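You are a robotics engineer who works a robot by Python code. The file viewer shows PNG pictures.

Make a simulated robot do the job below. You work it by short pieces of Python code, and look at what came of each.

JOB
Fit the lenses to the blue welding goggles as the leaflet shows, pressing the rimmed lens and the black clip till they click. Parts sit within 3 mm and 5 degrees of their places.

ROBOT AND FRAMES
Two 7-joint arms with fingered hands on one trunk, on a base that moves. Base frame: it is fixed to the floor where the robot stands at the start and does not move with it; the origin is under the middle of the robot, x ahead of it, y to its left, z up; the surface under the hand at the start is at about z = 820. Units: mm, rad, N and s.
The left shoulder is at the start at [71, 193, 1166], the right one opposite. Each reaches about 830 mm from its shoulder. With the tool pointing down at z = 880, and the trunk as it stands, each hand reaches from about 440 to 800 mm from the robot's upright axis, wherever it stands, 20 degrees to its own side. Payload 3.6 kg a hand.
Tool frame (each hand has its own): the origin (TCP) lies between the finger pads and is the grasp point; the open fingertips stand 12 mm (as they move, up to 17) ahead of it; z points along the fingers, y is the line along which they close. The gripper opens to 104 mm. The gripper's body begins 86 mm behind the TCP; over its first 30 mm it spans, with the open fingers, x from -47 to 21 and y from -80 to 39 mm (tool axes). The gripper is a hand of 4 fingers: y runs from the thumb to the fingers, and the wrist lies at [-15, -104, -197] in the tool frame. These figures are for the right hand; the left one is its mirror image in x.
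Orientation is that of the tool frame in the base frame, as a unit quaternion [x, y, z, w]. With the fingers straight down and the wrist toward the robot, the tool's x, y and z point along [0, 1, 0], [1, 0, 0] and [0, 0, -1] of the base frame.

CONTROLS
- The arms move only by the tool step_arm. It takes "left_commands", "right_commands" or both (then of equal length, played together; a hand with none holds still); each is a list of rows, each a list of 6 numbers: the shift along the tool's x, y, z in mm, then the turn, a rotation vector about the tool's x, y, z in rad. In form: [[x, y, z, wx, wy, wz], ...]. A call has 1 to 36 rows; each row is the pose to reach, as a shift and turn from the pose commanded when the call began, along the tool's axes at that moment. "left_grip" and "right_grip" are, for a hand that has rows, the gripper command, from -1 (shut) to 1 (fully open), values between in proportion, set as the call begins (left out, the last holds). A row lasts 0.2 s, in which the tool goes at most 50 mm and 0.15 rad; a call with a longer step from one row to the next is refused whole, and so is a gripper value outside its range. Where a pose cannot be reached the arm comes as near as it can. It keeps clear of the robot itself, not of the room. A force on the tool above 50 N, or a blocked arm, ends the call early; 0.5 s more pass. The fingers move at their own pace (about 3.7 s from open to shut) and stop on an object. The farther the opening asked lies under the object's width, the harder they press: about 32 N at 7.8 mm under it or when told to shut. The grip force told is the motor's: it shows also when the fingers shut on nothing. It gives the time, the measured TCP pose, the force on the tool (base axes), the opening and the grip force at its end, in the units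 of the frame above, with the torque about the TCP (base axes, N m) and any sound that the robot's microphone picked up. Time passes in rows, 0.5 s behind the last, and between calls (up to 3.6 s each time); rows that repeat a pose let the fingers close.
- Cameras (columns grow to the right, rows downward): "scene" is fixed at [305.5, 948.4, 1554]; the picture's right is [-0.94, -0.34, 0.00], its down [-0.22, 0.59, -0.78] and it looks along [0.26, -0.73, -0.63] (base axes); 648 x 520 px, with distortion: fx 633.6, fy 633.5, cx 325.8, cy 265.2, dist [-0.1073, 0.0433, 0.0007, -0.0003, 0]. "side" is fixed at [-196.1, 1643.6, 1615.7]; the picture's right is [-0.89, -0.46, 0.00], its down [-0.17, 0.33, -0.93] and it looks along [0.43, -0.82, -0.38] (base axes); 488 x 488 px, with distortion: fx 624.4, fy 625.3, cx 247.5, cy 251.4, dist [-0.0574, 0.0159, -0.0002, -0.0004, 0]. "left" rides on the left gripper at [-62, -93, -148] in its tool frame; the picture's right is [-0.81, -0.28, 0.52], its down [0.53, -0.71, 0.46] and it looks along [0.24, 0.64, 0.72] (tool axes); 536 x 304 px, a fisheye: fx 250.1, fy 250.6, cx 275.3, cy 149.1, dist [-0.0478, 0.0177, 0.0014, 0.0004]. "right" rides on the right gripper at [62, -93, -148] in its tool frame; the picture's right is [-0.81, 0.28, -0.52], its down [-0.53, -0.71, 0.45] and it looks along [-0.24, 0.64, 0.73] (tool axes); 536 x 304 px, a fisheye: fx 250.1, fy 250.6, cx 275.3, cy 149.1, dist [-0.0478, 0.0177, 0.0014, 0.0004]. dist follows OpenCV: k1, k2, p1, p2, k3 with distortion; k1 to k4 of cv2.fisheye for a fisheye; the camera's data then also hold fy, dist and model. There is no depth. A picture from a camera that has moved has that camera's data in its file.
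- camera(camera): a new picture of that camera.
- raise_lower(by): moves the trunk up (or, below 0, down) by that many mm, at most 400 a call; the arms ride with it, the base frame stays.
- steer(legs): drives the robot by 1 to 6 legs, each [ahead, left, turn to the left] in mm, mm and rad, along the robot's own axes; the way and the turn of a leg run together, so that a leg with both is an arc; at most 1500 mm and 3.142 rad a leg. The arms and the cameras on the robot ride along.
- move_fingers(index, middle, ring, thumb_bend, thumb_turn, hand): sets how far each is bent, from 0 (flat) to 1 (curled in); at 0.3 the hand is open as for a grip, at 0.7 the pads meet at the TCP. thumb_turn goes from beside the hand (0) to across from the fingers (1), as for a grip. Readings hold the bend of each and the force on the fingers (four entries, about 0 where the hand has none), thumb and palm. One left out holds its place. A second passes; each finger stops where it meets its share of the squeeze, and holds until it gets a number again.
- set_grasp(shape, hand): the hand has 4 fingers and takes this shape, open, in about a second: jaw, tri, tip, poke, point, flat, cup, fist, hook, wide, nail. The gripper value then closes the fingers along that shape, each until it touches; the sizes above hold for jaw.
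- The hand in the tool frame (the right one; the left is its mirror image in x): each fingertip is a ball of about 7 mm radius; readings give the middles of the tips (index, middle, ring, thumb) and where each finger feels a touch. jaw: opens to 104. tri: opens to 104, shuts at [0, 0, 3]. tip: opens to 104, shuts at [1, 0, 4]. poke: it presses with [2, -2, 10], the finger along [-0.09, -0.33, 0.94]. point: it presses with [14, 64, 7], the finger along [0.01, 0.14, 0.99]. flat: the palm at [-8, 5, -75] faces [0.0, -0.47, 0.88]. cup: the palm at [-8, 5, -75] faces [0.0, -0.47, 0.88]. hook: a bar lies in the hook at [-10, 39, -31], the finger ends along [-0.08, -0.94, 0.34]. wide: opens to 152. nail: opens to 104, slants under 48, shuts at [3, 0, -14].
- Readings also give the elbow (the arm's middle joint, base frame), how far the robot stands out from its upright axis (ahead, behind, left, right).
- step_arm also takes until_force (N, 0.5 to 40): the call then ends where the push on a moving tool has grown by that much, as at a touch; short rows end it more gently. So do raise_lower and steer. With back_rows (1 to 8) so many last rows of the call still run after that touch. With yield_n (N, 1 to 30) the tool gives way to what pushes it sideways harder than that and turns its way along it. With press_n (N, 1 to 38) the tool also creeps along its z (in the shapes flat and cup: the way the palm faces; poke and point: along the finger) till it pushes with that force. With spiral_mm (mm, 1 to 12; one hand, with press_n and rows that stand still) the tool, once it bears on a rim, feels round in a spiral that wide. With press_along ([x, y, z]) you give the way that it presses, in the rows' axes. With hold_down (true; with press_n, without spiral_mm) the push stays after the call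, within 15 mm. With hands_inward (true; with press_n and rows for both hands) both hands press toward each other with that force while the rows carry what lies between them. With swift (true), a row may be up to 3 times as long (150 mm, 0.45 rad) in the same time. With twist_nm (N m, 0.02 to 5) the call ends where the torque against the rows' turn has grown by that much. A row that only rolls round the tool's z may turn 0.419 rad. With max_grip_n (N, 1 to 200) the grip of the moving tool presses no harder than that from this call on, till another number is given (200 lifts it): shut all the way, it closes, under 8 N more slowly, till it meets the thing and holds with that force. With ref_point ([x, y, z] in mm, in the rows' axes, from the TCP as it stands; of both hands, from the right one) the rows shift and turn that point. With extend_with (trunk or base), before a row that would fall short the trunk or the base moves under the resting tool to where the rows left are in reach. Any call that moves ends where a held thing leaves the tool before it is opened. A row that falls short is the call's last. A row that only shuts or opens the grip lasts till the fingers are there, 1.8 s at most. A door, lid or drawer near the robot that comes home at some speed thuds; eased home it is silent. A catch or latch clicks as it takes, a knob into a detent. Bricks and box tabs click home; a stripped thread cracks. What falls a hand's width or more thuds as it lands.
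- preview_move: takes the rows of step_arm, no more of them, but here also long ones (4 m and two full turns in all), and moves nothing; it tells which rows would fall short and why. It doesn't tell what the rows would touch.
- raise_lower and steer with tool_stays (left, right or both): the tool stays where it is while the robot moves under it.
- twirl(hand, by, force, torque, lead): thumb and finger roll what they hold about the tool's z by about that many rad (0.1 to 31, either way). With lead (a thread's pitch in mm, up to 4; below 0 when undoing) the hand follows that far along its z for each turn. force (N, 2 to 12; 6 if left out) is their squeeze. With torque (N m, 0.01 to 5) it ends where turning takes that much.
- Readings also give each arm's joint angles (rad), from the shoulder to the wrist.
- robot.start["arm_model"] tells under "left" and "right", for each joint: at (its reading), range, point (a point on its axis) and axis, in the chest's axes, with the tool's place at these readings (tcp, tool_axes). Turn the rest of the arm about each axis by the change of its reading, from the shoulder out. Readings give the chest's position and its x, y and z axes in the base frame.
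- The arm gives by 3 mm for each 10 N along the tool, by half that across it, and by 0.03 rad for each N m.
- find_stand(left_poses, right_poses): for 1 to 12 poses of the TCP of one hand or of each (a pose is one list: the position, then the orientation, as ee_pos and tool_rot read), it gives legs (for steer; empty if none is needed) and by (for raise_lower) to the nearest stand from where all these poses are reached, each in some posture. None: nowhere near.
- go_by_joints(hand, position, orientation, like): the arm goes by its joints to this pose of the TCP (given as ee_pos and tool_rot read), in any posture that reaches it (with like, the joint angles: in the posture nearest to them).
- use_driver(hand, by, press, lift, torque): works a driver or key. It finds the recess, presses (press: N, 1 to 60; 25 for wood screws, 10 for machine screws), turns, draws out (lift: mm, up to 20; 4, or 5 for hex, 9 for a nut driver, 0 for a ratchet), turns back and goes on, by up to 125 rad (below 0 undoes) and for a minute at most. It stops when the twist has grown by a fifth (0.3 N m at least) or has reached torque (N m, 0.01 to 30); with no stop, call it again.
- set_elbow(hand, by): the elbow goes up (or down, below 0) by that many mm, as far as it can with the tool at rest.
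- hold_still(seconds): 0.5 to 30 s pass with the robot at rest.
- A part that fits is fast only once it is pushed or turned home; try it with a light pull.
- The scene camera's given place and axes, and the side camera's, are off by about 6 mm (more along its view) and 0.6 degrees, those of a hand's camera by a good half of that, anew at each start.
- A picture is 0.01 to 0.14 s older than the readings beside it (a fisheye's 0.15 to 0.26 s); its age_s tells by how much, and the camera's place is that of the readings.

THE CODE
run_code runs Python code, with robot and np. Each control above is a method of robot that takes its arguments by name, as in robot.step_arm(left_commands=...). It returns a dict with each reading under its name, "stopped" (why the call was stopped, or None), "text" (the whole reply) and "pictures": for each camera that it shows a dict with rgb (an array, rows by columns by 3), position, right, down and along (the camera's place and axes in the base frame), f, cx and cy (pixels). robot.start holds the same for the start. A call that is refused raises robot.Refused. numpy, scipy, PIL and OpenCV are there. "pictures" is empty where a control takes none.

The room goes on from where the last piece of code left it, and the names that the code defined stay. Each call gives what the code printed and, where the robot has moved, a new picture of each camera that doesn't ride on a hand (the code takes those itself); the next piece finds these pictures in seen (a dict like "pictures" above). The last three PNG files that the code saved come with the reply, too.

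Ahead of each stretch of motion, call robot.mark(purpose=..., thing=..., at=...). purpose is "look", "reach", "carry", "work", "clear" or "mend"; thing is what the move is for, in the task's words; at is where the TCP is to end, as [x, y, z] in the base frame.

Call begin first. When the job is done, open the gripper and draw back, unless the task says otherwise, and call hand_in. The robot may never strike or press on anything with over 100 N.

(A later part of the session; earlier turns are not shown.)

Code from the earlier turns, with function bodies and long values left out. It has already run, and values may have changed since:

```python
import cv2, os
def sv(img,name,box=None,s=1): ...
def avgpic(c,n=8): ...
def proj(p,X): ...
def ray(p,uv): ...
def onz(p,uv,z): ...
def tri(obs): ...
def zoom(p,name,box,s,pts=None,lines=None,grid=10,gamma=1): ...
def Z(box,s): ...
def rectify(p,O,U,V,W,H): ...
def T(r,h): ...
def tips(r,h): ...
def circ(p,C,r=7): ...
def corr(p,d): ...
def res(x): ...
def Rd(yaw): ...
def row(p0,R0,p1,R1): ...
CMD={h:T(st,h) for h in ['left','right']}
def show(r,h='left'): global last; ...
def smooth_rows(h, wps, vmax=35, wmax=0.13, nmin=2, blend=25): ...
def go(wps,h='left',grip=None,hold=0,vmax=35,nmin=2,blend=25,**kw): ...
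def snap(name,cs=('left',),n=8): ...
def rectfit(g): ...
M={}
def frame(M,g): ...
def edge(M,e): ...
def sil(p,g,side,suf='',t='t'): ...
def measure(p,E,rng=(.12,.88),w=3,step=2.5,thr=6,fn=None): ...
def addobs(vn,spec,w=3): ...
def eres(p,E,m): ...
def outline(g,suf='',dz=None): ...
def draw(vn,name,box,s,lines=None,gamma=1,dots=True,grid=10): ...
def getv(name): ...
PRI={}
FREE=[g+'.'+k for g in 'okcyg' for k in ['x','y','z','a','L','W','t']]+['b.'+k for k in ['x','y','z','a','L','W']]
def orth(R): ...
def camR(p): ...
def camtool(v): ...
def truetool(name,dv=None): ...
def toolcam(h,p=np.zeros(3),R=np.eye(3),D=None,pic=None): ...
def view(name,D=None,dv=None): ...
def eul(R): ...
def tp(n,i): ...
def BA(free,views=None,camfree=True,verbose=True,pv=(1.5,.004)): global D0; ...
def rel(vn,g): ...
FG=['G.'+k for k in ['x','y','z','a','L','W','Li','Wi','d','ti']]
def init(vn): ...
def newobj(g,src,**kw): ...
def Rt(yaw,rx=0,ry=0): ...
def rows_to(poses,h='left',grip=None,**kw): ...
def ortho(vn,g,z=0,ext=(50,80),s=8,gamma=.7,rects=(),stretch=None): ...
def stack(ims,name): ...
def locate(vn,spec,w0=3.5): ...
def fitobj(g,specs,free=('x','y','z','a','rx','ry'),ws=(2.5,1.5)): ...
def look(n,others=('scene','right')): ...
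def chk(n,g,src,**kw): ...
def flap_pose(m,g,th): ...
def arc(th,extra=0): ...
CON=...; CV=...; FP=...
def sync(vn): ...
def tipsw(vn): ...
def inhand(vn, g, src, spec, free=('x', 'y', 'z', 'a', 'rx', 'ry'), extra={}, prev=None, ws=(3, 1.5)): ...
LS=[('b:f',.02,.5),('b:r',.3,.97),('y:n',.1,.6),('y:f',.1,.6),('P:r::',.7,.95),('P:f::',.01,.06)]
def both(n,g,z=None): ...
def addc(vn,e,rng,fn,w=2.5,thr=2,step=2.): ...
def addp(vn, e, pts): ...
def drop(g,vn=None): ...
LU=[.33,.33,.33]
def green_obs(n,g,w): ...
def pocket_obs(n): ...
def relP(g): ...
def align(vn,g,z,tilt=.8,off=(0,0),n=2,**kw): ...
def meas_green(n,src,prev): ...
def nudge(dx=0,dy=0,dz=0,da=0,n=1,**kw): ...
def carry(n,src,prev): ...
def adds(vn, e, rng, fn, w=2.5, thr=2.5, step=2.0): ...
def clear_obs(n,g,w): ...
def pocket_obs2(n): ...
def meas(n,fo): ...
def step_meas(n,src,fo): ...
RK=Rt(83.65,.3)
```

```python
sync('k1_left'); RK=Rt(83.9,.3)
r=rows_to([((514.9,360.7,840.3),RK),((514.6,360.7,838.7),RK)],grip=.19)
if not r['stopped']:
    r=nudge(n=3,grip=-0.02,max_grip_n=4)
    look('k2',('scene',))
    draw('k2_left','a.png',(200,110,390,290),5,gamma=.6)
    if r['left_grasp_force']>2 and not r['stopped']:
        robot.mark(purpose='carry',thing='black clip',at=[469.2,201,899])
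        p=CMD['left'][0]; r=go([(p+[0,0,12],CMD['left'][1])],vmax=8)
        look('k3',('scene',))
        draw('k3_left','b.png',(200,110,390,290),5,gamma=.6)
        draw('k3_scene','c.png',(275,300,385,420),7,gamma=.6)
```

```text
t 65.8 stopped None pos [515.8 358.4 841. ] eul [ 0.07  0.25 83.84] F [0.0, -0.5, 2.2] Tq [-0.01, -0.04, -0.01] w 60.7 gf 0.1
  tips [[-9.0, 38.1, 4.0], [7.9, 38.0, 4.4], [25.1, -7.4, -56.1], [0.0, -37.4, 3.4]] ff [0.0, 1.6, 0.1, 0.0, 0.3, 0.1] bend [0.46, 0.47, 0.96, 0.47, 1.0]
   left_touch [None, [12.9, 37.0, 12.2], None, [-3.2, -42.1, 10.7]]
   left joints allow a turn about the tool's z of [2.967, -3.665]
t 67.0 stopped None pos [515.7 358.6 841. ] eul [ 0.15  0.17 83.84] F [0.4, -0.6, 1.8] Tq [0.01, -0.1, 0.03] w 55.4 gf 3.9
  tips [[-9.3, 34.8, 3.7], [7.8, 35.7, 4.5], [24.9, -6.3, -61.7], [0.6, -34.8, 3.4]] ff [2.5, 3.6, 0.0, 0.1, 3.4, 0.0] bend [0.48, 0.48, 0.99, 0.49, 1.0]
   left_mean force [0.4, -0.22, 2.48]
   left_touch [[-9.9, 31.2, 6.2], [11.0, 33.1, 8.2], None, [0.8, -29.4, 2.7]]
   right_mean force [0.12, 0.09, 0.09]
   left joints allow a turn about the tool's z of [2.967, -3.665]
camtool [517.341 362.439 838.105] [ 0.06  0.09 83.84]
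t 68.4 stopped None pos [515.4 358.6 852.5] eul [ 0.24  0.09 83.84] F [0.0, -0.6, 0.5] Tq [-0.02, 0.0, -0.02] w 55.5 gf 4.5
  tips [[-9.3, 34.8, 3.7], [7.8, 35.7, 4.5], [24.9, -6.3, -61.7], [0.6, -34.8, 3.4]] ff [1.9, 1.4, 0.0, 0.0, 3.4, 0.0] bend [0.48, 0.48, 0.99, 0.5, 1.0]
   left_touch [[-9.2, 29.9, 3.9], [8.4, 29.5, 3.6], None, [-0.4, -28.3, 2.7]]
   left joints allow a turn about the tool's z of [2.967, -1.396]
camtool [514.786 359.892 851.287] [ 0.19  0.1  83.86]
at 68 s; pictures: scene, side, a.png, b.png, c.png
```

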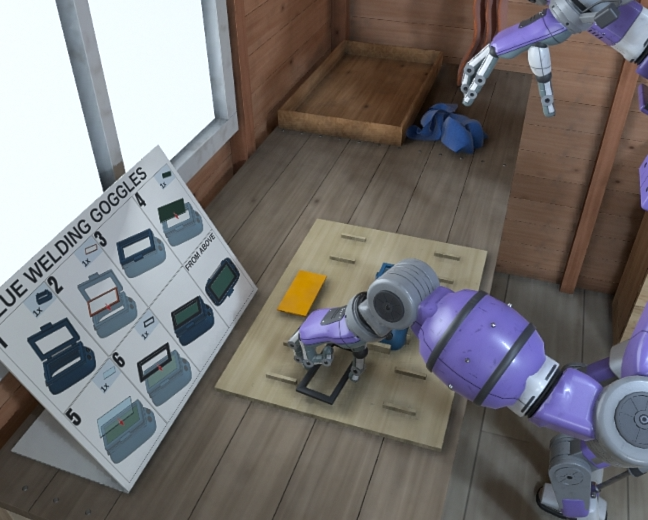

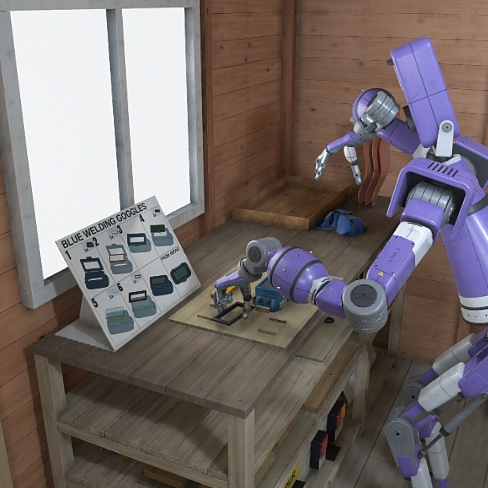

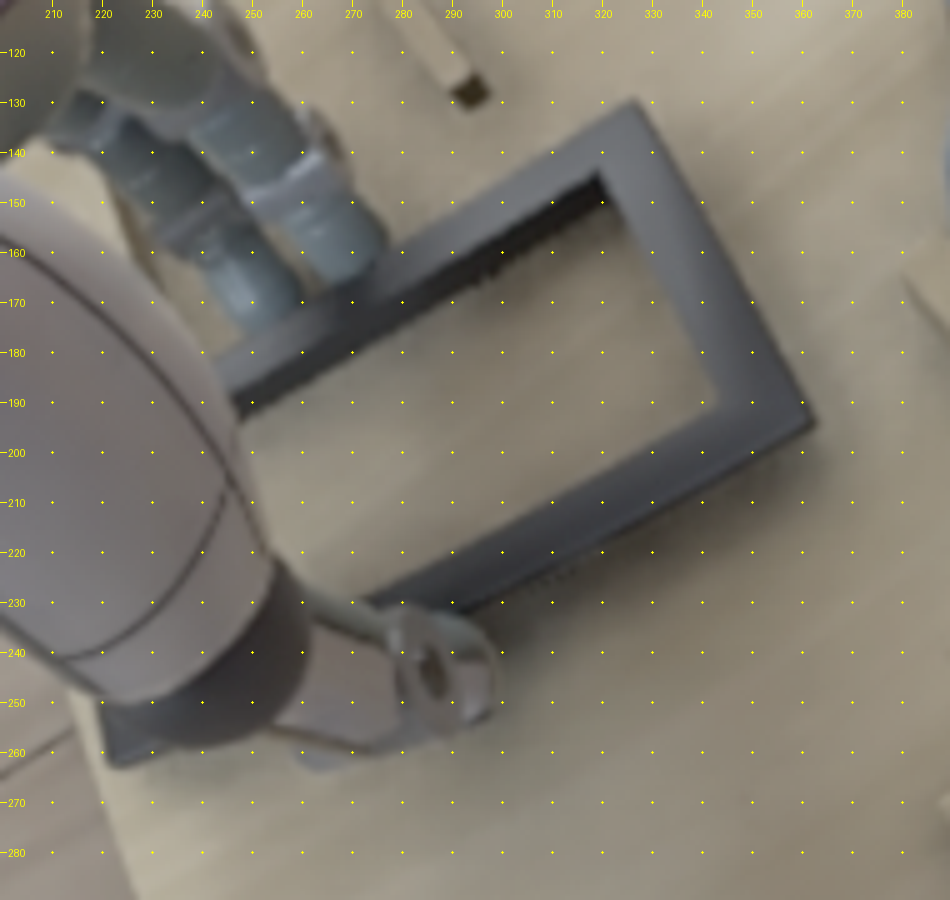

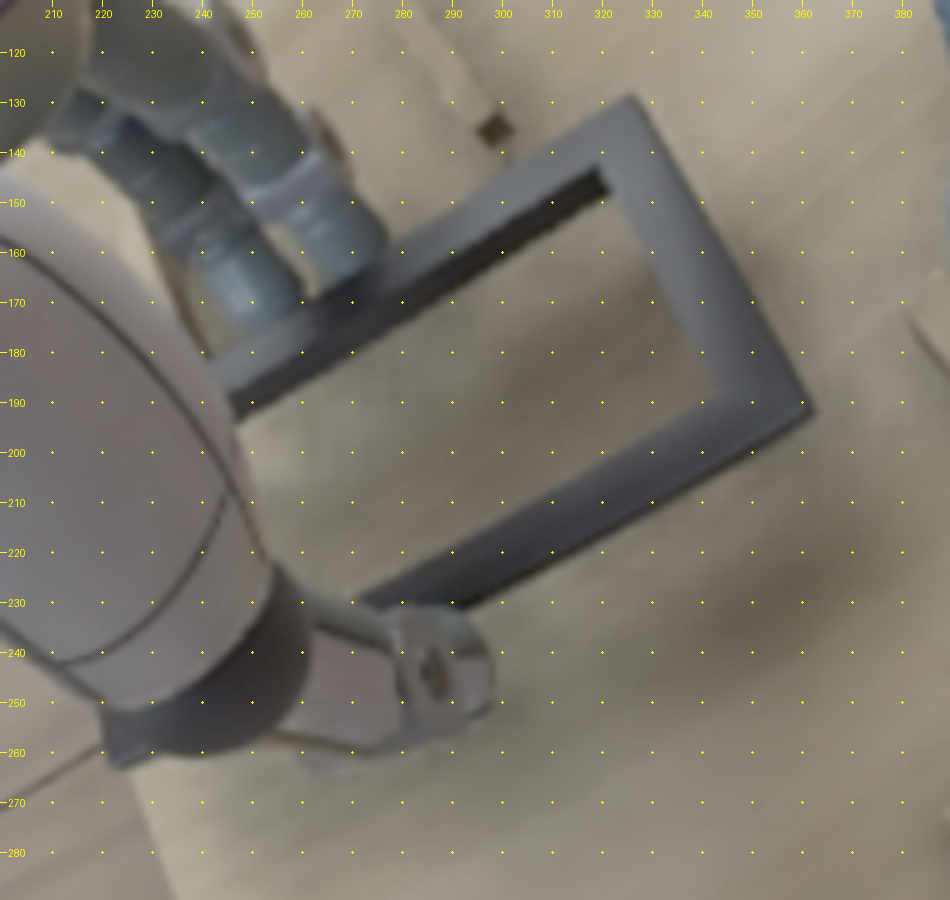

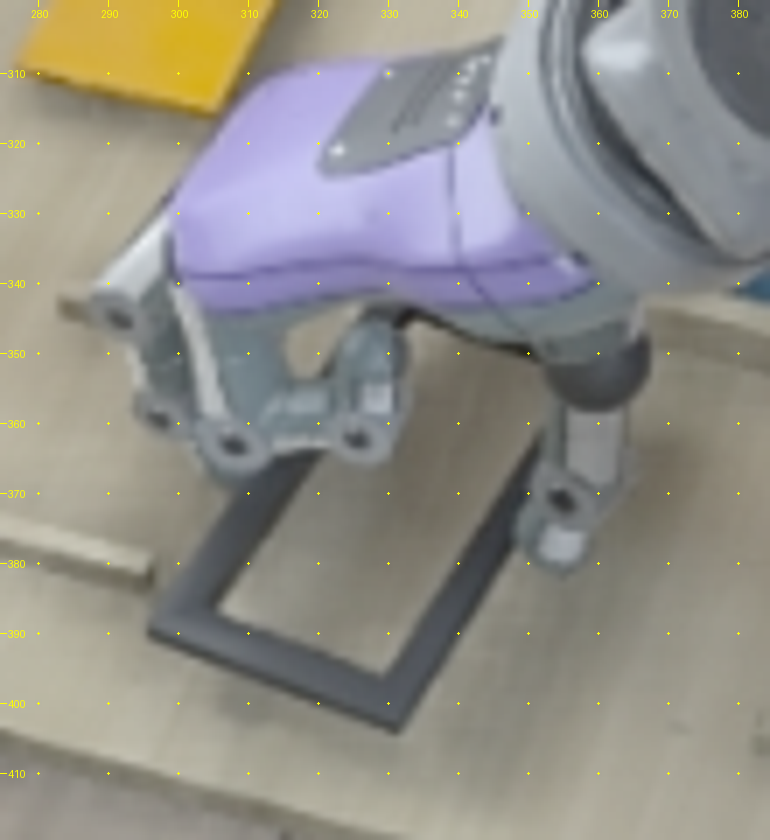

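```python
RK=Rt(90.9,.3)
r=go([((512,356,918),Rt(85,.3)),((470,204,922),RK),((469.3,201,902.5),RK)],vmax=26,blend=20)
look('k4',('scene','side')); locate('k4_left',LS[:4],w0=4)
newobj('kt','k',z=M['k.z']+4.7,x=M['k.x']+2); carry('k4','kt','k1_left'); both('k4','k4')
```

```text
t 71.3 stopped None pos [467.7 200.4 904.4] eul [ 0.32  0.16 90.41] F [0.3, -0.4, -0.4] Tq [0.01, 0.0, -0.02] w 55.8 gf 4.1
  tips [[-8.2, 34.9, 4.2], [7.8, 35.2, 4.7], [24.5, -5.4, -62.9], [0.6, -34.8, 3.4]] ff [1.9, 1.7, 0.1, 0.0, 3.5, 0.1] bend [0.48, 0.48, 1.0, 0.49, 1.0]
   left_touch [[-8.5, 30.2, 4.1], [7.5, 30.0, 4.4], None, [0.3, -29.2, 3.4]]
   left joints allow a turn about the tool's z of [4.014, -0.524]
camtool [468.882 201.376 904.564] [ 0.3   0.05 90.5 ]
k4_left true [467.5 201.  903.3] [ 0.41  0.08 90.44] -ee [-0.2  0.6 -1.1] [1.4 1.5 0.6] -cam [-1.4 -0.3 -1.3] [-0.6  1.9 -1. ]
at 71 s; pictures: scene, side, a.png, b.png, c.png
```

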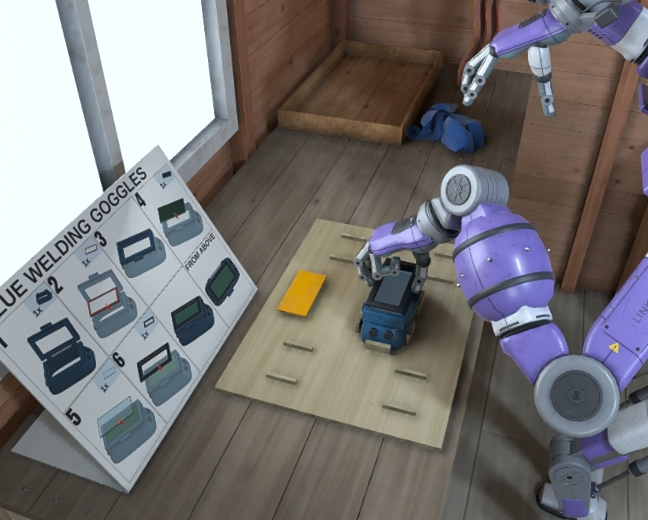

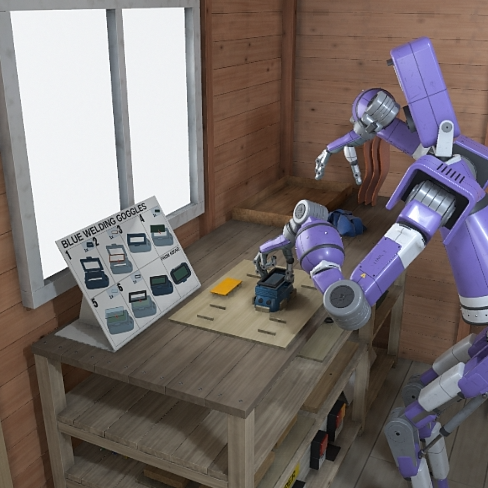

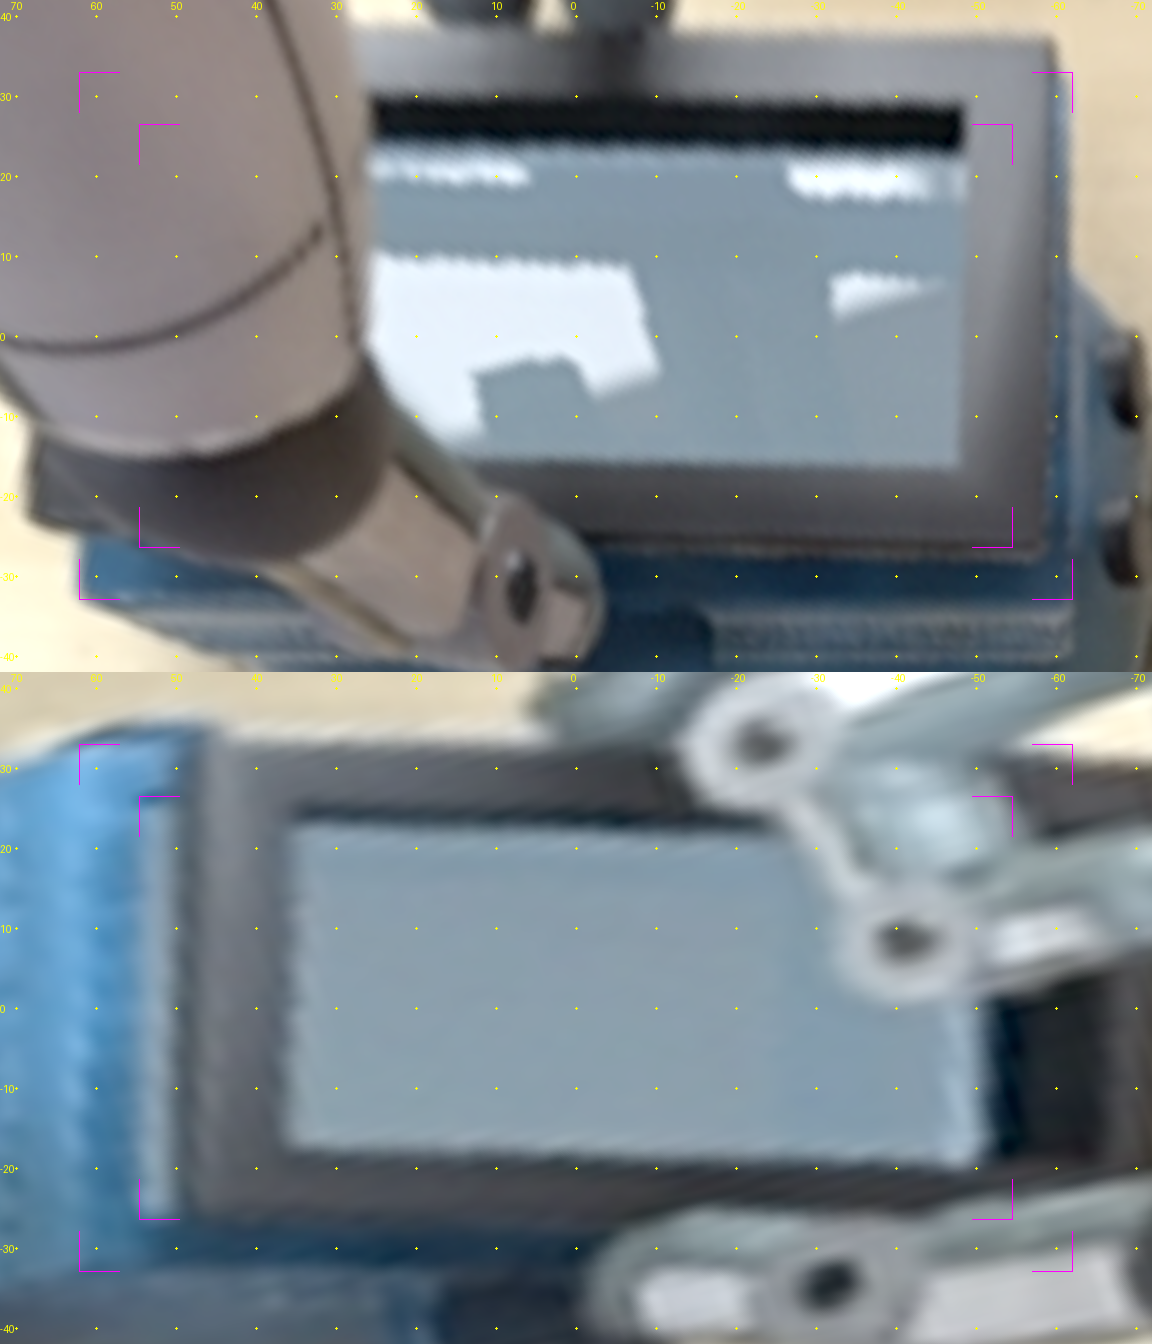

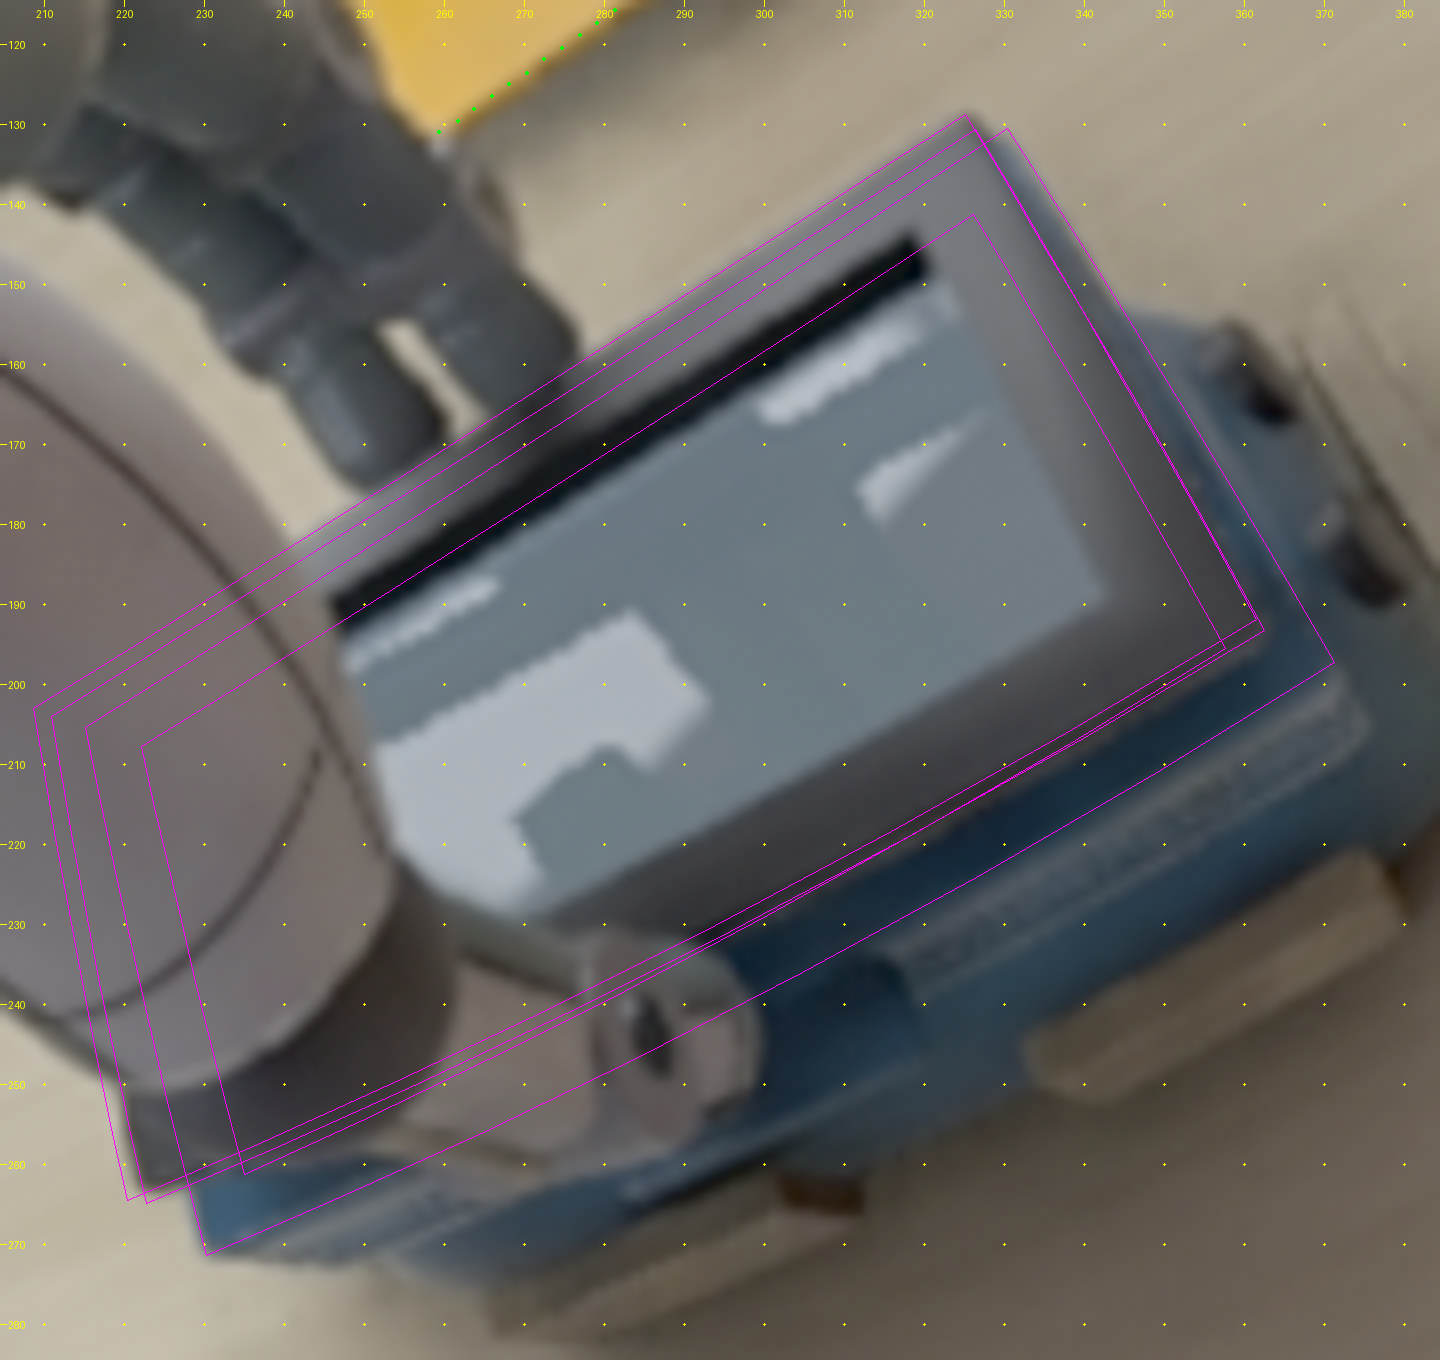

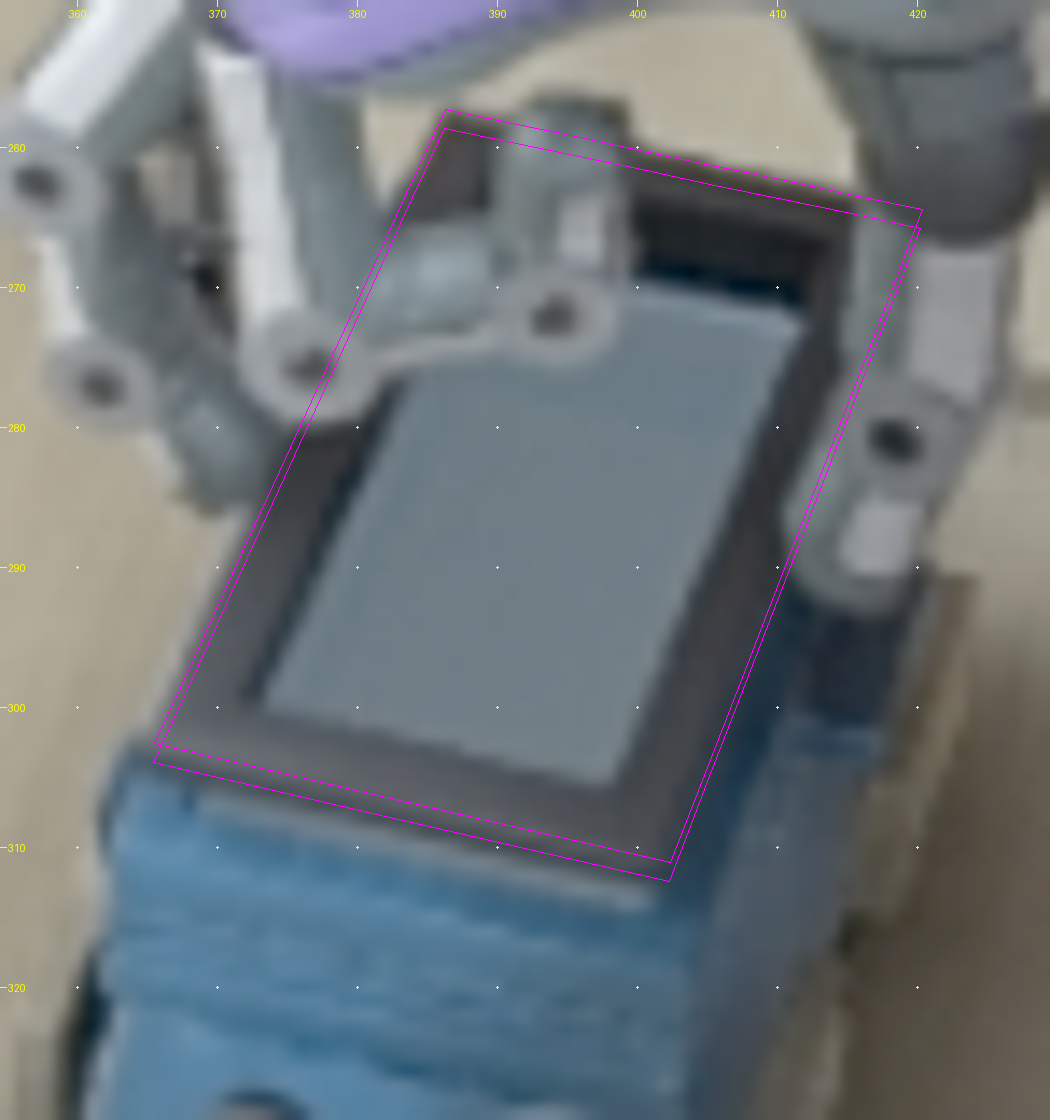

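```python
NL=[-.33]*3
def clip_obs(n,g,w):
    l,s=n+'_left',n+'_scene'; w2=min(w,1.5)
    adds(l,(g,'f','',None),(.04,.3),NL,w); adds(l,(g,'f','i',None),(.04,.3),NL,w); adds(l,(g,'f','i',None),(.55,.68),NL,w)
    adds(l,(g,'n','i',None),(.05,.5),LU,w); adds(l,(g,'r','i',None),(.06,.45),[-.3,.5,.6],w); adds(l,(g,'l','',None),(.04,.13),NL,w)
    adds(s,(g,'n','i',None),(.2,.92),LU,w2); adds(s,(g,'l','i',None),(.1,.9),LU,w2); adds(s,(g,'f','i','ti'),(.42,.88),LU,w2)
    adds(s,(g,'r','',None),(.2,.52),NL,w2); adds(s,(g,'f','',None),(.02,.1),NL,w2)
def pocket_obs2(n): addobs(n+'_left',[('P:l::',.02,.1),('P:r::',.72,.93)],w=1.5)
meas('k4',clip_obs)
r=align('k4_left','k4',899.6,tilt=.6)
def step_meas(n,src,fo):
    look(n,('scene',)); locate(n+'_left',LS[:4],w0=3); carry(n,src,src+'_left'); meas(n,fo)
step_meas('k5','k4',clip_obs)
```

```text
k4_left true [467.6 200.7 903.3] [ 0.43  0.02 90.48] -ee [-0.1  0.3 -1.1] [2.4 1.8 1.2] -cam [-1.3 -0.7 -1.2] [ 0.4  2.2 -0.4]
k4.x 468.39±0.17; k4.y 200.19±0.14; k4.z 898.55±0.18; k4.a -0.02±0.21; k4.rx -0.61±0.21; k4.ry 0.53±0.27
k4 in tool [-0.48  0.79  4.77] ang [-0.37 -0.54 90.49]
k4 rel P [ 0.03 -0.76 12.22] yaw -1.42
move [-0.09  0.71 -3.72] [ 0.37 -0.32  1.42]
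t 72.3 stopped None pos [468.8 199.5 900.9] eul [-0.09 -0.24 92.11] F [-0.2, -0.1, 1.0] Tq [0.03, 0.02, 0.01] w 55.8 gf 3.7
  tips [[-8.2, 34.9, 4.2], [7.8, 35.2, 4.7], [24.5, -5.4, -62.9], [0.6, -34.8, 3.4]] ff [1.9, 1.7, 0.0, 0.0, 3.5, 0.1] bend [0.48, 0.48, 1.0, 0.49, 1.0]
   left_touch [[-8.2, 29.8, 3.8], [7.6, 29.9, 3.4], None, [0.4, -29.0, 2.7]]
   left joints allow a turn about the tool's z of [4.014, -0.524]
camtool [470.388 201.733 898.897] [-0.2  -0.35 91.88]
k5_left true [469.1 201.3 898.7] [-0.07 -0.4  91.96] -ee [ 0.3  1.8 -2.2] [ 2.7  0.4 -2.6] -cam [-1.3 -0.4 -0.2] [0.8 2.3 1.3]

k5_left true [468.9 201.2 899.4] [ 0.03 -0.49 92.01] -ee [ 0.1  1.7 -1.5] [ 4.2  2.2 -1.7] -cam [-1.5 -0.5  0.5] [2.3 4.1 2.2]
k5.x 469.53±0.16; k5.y 200.69±0.14; k5.z 895.15±0.19; k5.a 1.33±0.21; k5.rx 0.20±0.22; k5.ry -0.06±0.27
k5 in tool [-0.56  0.65  4.21] ang [-0.3  -0.15 90.68]
k5 rel P [ 1.18 -0.29  8.82] yaw -0.07
at 72 s; pictures: scene, side, a.png, b.png, c.png
```

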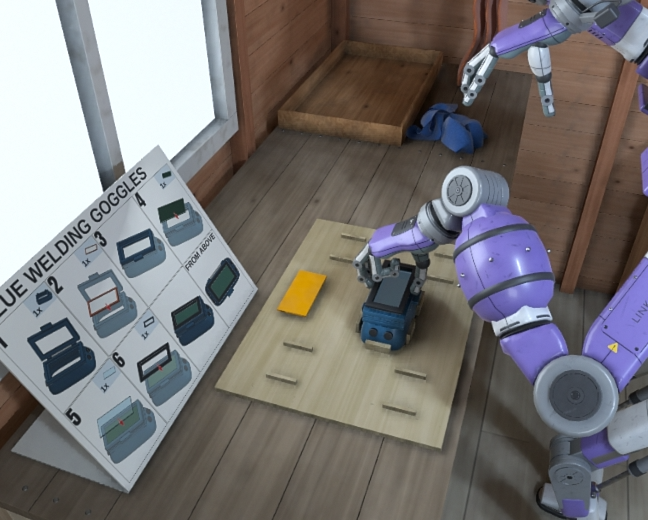

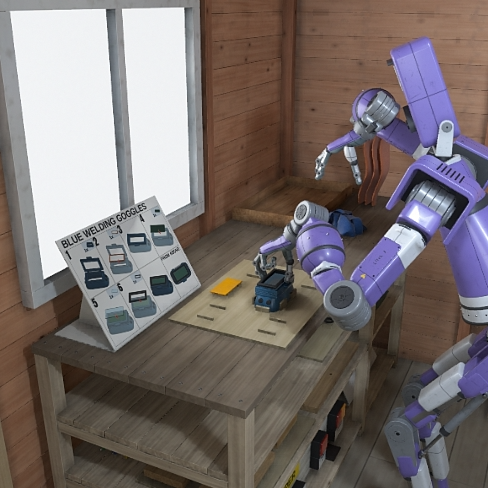

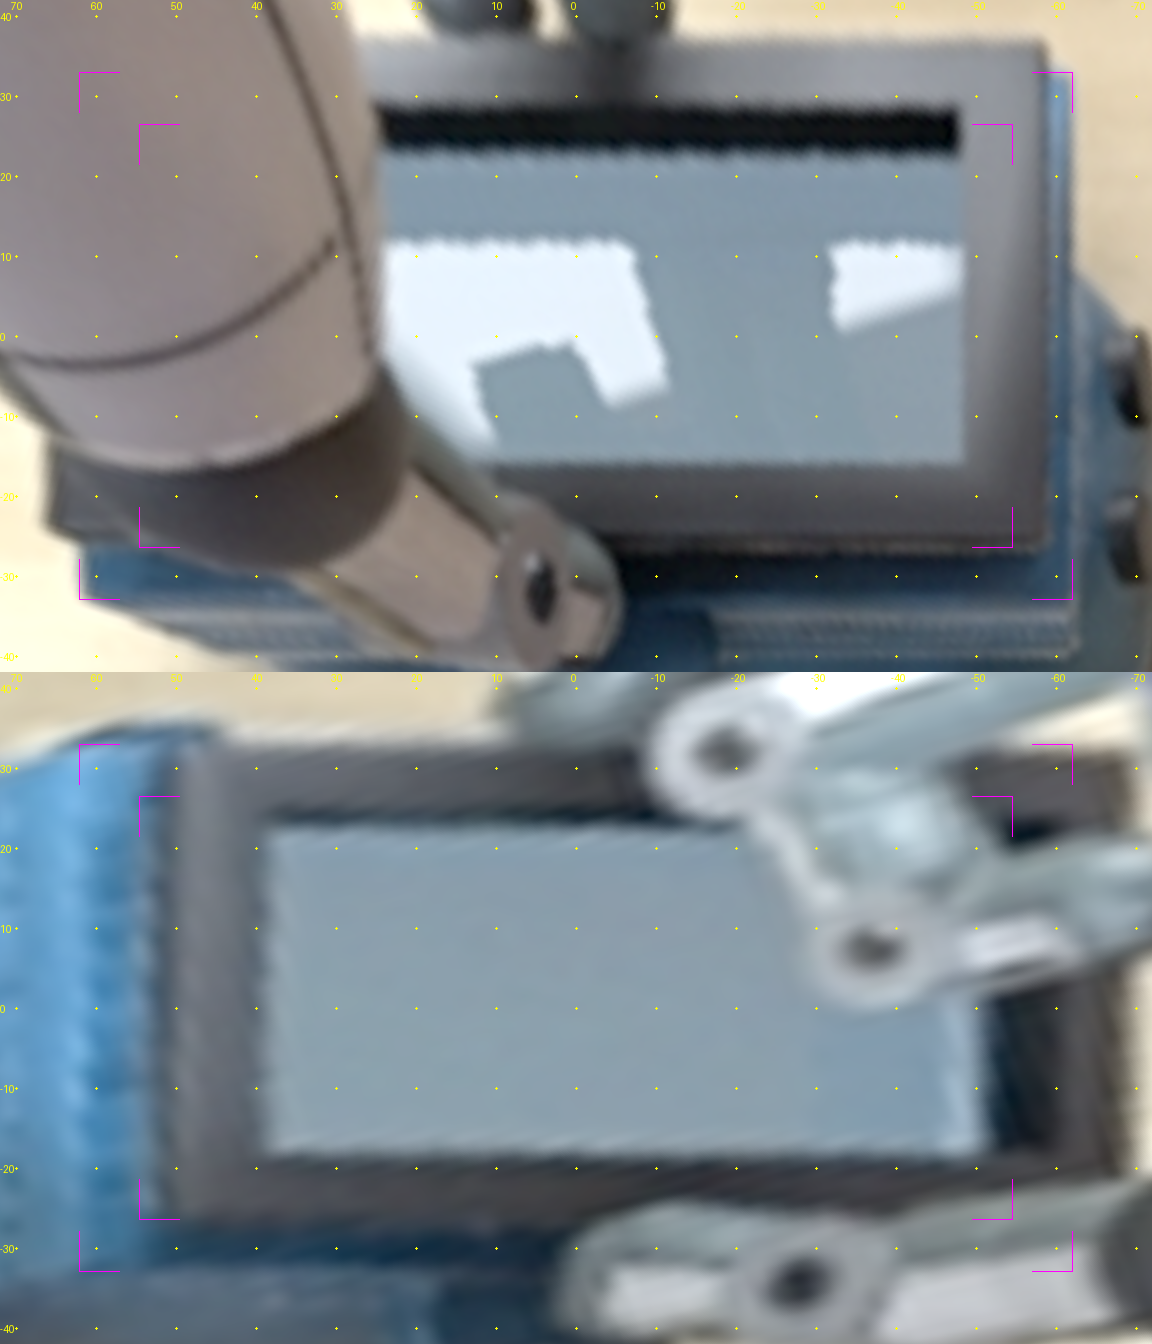

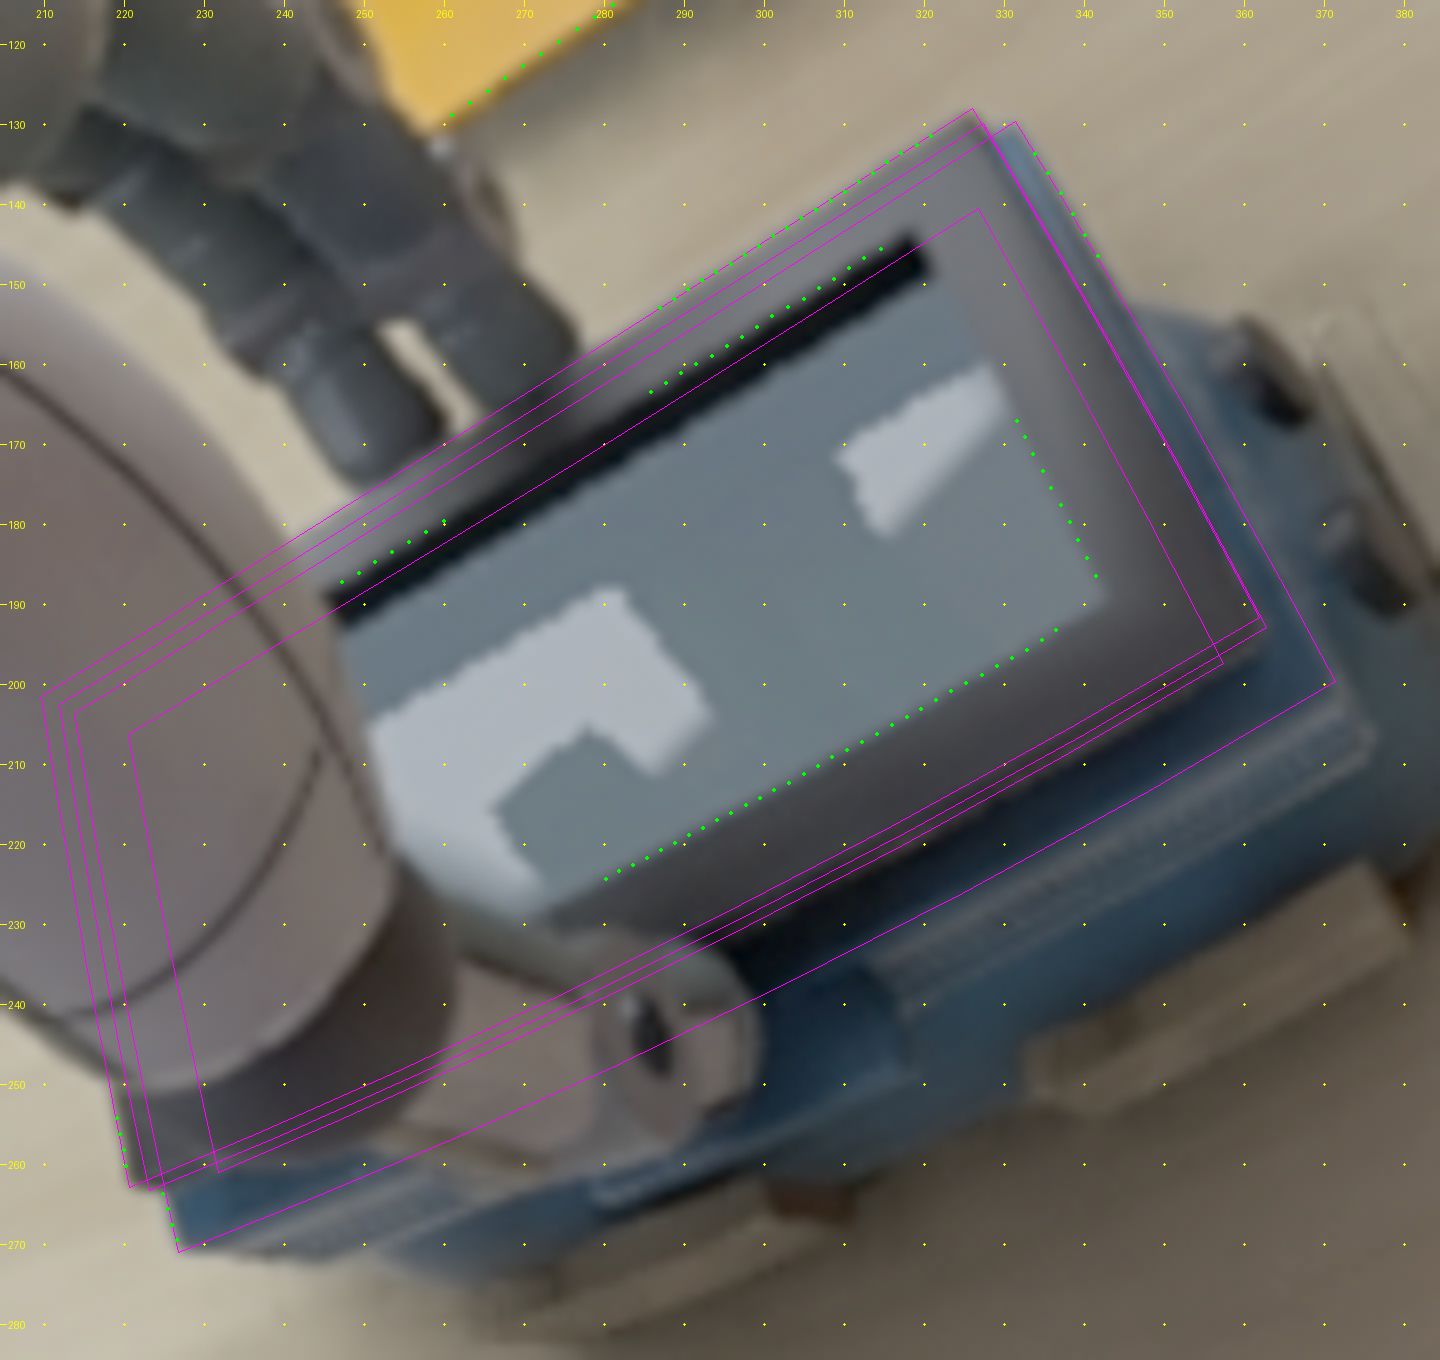

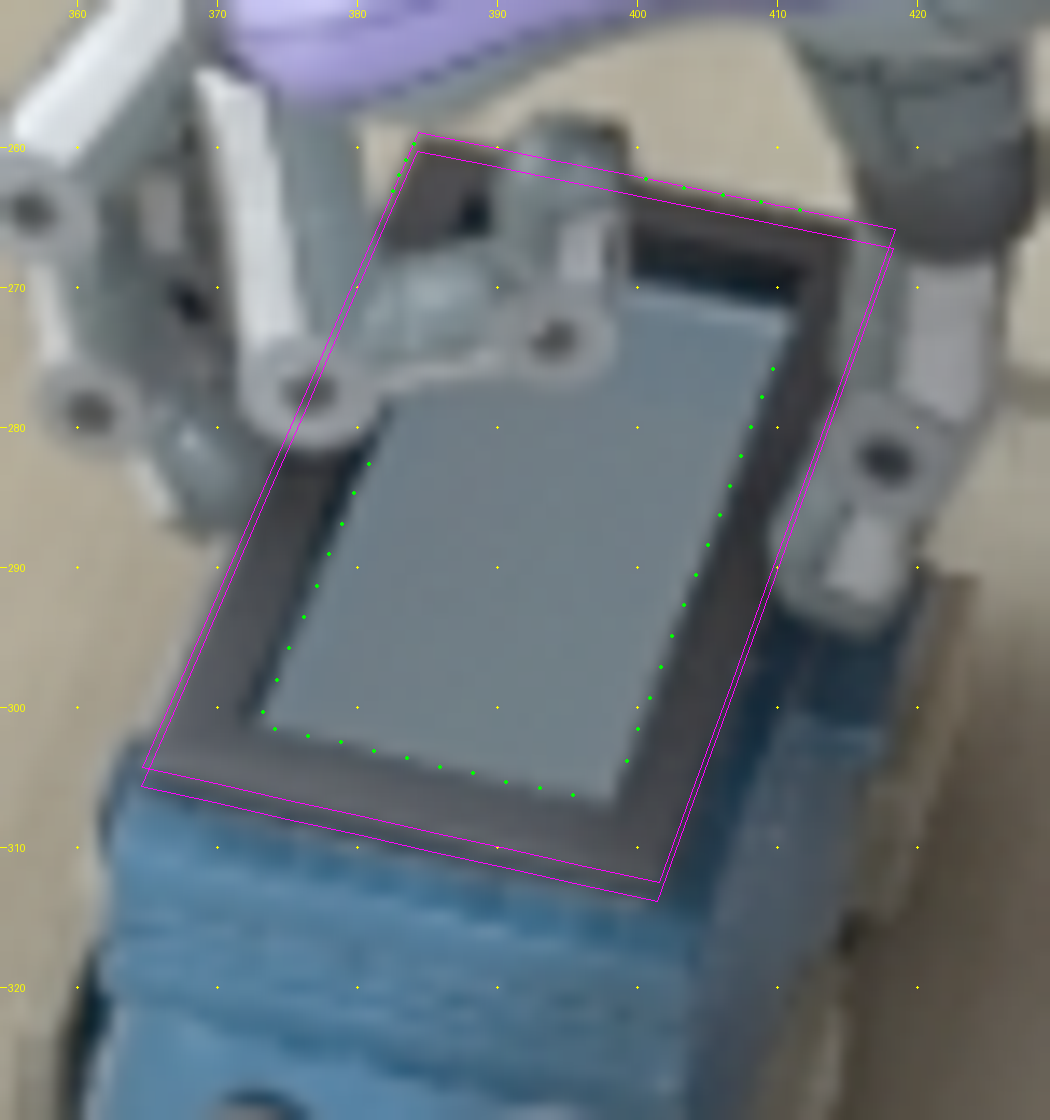

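```python
sync('k5_left'); r=nudge(-1.25,.3,-.5,0)
step_meas('k6','k5',clip_obs); os.remove('b.png'); os.remove('c.png')
```

```text
t 72.7 stopped None pos [468.  199.3 899.5] eul [-0.09 -0.24 92.11] F [0.2, 0.4, 0.2] Tq [0.02, -0.03, -0.01] w 55.8 gf 4.6
  tips [[-8.2, 34.9, 4.2], [7.8, 35.2, 4.7], [24.5, -5.4, -62.9], [0.6, -34.8, 3.4]] ff [1.9, 1.7, 0.0, 0.0, 3.6, 0.1] bend [0.48, 0.48, 1.0, 0.49, 1.0]
   left_touch [[-7.8, 29.8, 4.3], [8.1, 29.8, 4.1], None, [-0.3, -28.9, 3.8]]
   left joints allow a turn about the tool's z of [4.014, -0.524]
camtool [468.767 200.823 899.018] [-0.17 -0.32 91.93]
k6_left true [468.9 200.9 899.3] [-0.18 -0.36 91.98] -ee [ 0.9  1.6 -0.2] [ 2.1 -1.7 -2.3] -cam [0.1 0.1 0.3] [ 0.8 -0.3  0.9]

k6_left true [467.8 201.2 899.5] [-0.34 -0.35 92.  ] -ee [-0.2  1.9  0. ] [ 2.1 -4.4 -1.8] -cam [-1.   0.4  0.5] [ 0.7 -3.   1.3]
k6.x 468.61±0.17; k6.y 200.86±0.14; k6.z 894.77±0.18; k6.a 1.53±0.22; k6.rx 0.30±0.21; k6.ry -0.30±0.27
k6 in tool [-0.4   0.8   4.74] ang [-0.01 -0.07 90.47]
k6 rel P [ 0.27 -0.1   8.45] yaw 0.12
at 73 s; pictures: scene, side, a.png
```

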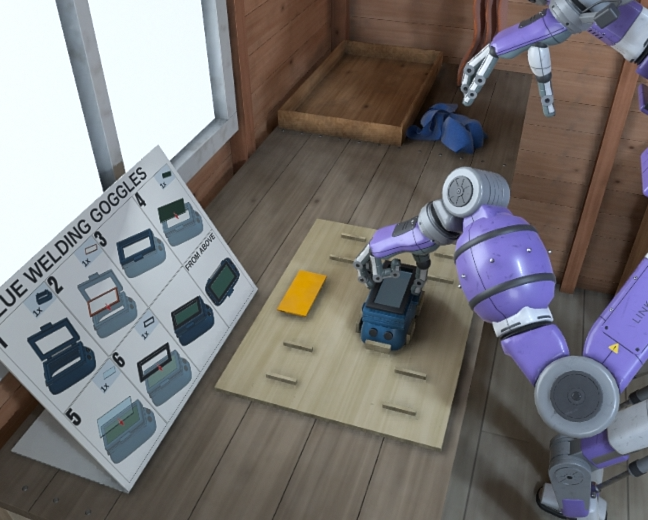

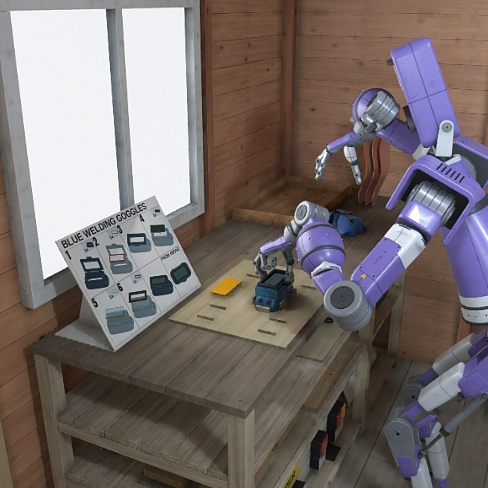

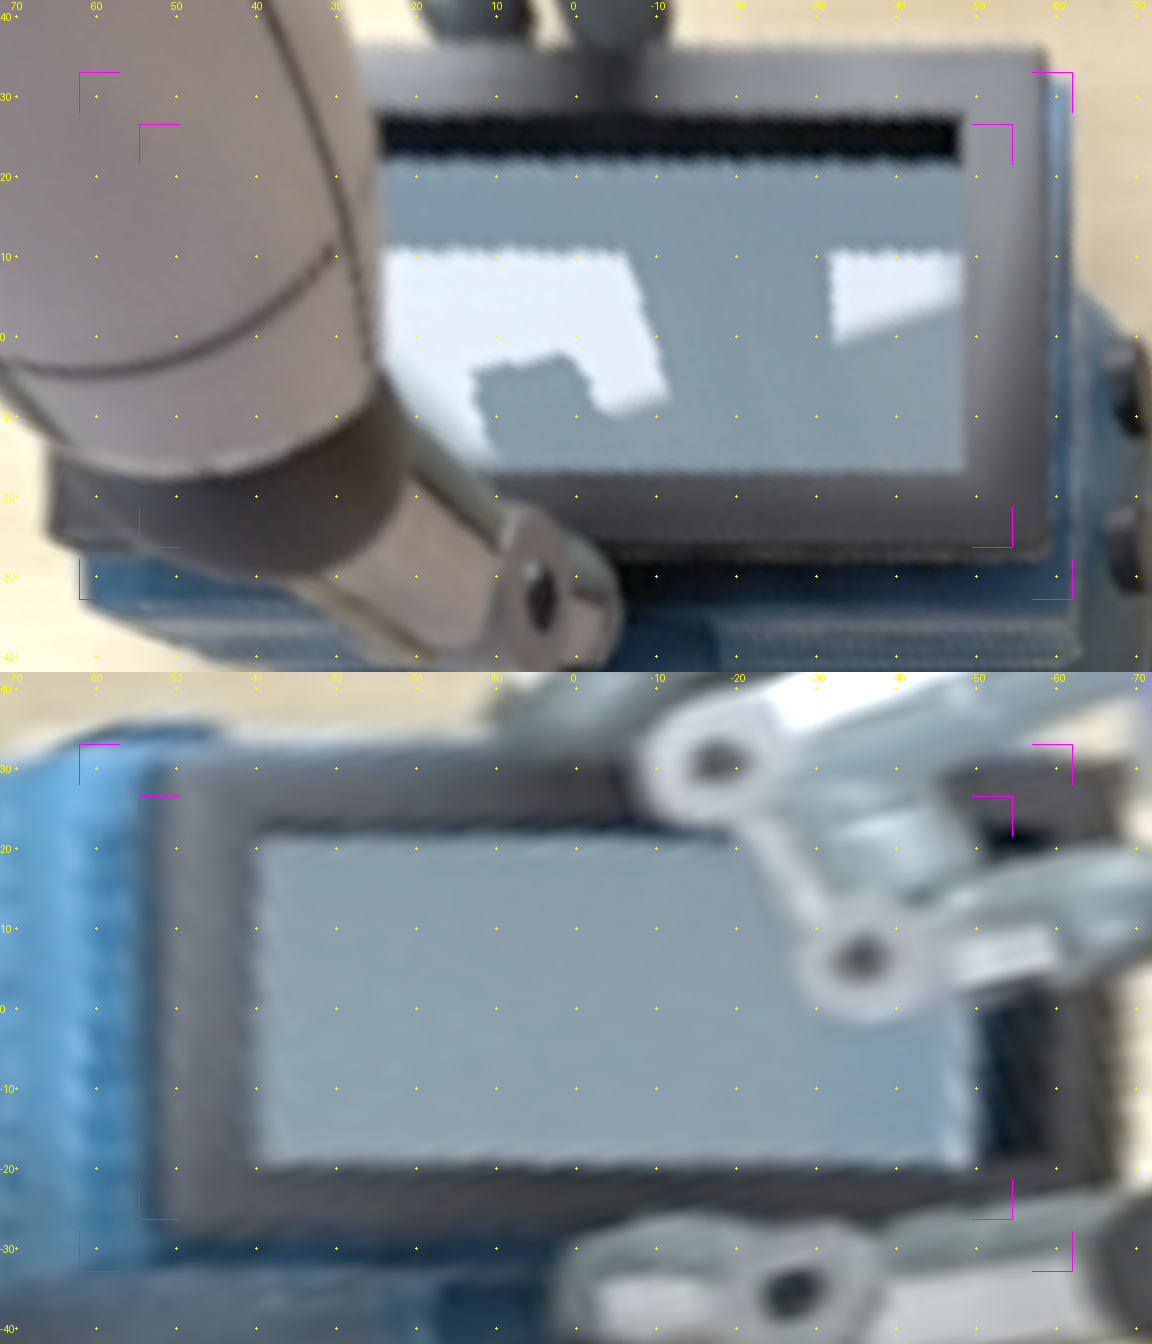

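```python
p,R=CMD['left']
robot.mark(purpose='carry',thing='black clip',at=[float(p[0]),float(p[1]),float(p[2]-0.8)])
r=nudge(dz=-0.8,n=2,grip=0.3)
look('k7',('scene','side')); locate('k7_left',LS[:4],w0=3)
newobj('k7','k6')
```

```text
t 74.3 stopped None pos [469.1 200.4 898.4] eul [-0.09 -0.24 92.11] F [0.0, 0.0, 0.5] Tq [-0.01, 0.02, -0.01] w 69.2 gf 0.2
  tips [[-8.5, 40.9, 4.7], [7.6, 40.7, 4.0], [25.0, -7.2, -54.4], [-0.1, -41.5, 3.0]] ff [0.1, 0.0, 0.0, 0.1, 0.0, 0.0] bend [0.44, 0.44, 0.95, 0.44, 0.99]
   left joints allow a turn about the tool's z of [4.014, -0.524]
camtool [469.107 202.334 897.19 ] [-0.05 -0.37 91.98]
k7_left true [468.5 200.9 897. ] [-0.05 -0.31 91.95] -ee [-0.6  0.5 -1.4] [ 1.1  0.6 -2.7] -cam [-0.7 -1.4 -0.1] [-1.1 -0.  -0.4]
at 74 s; pictures: scene, side
```

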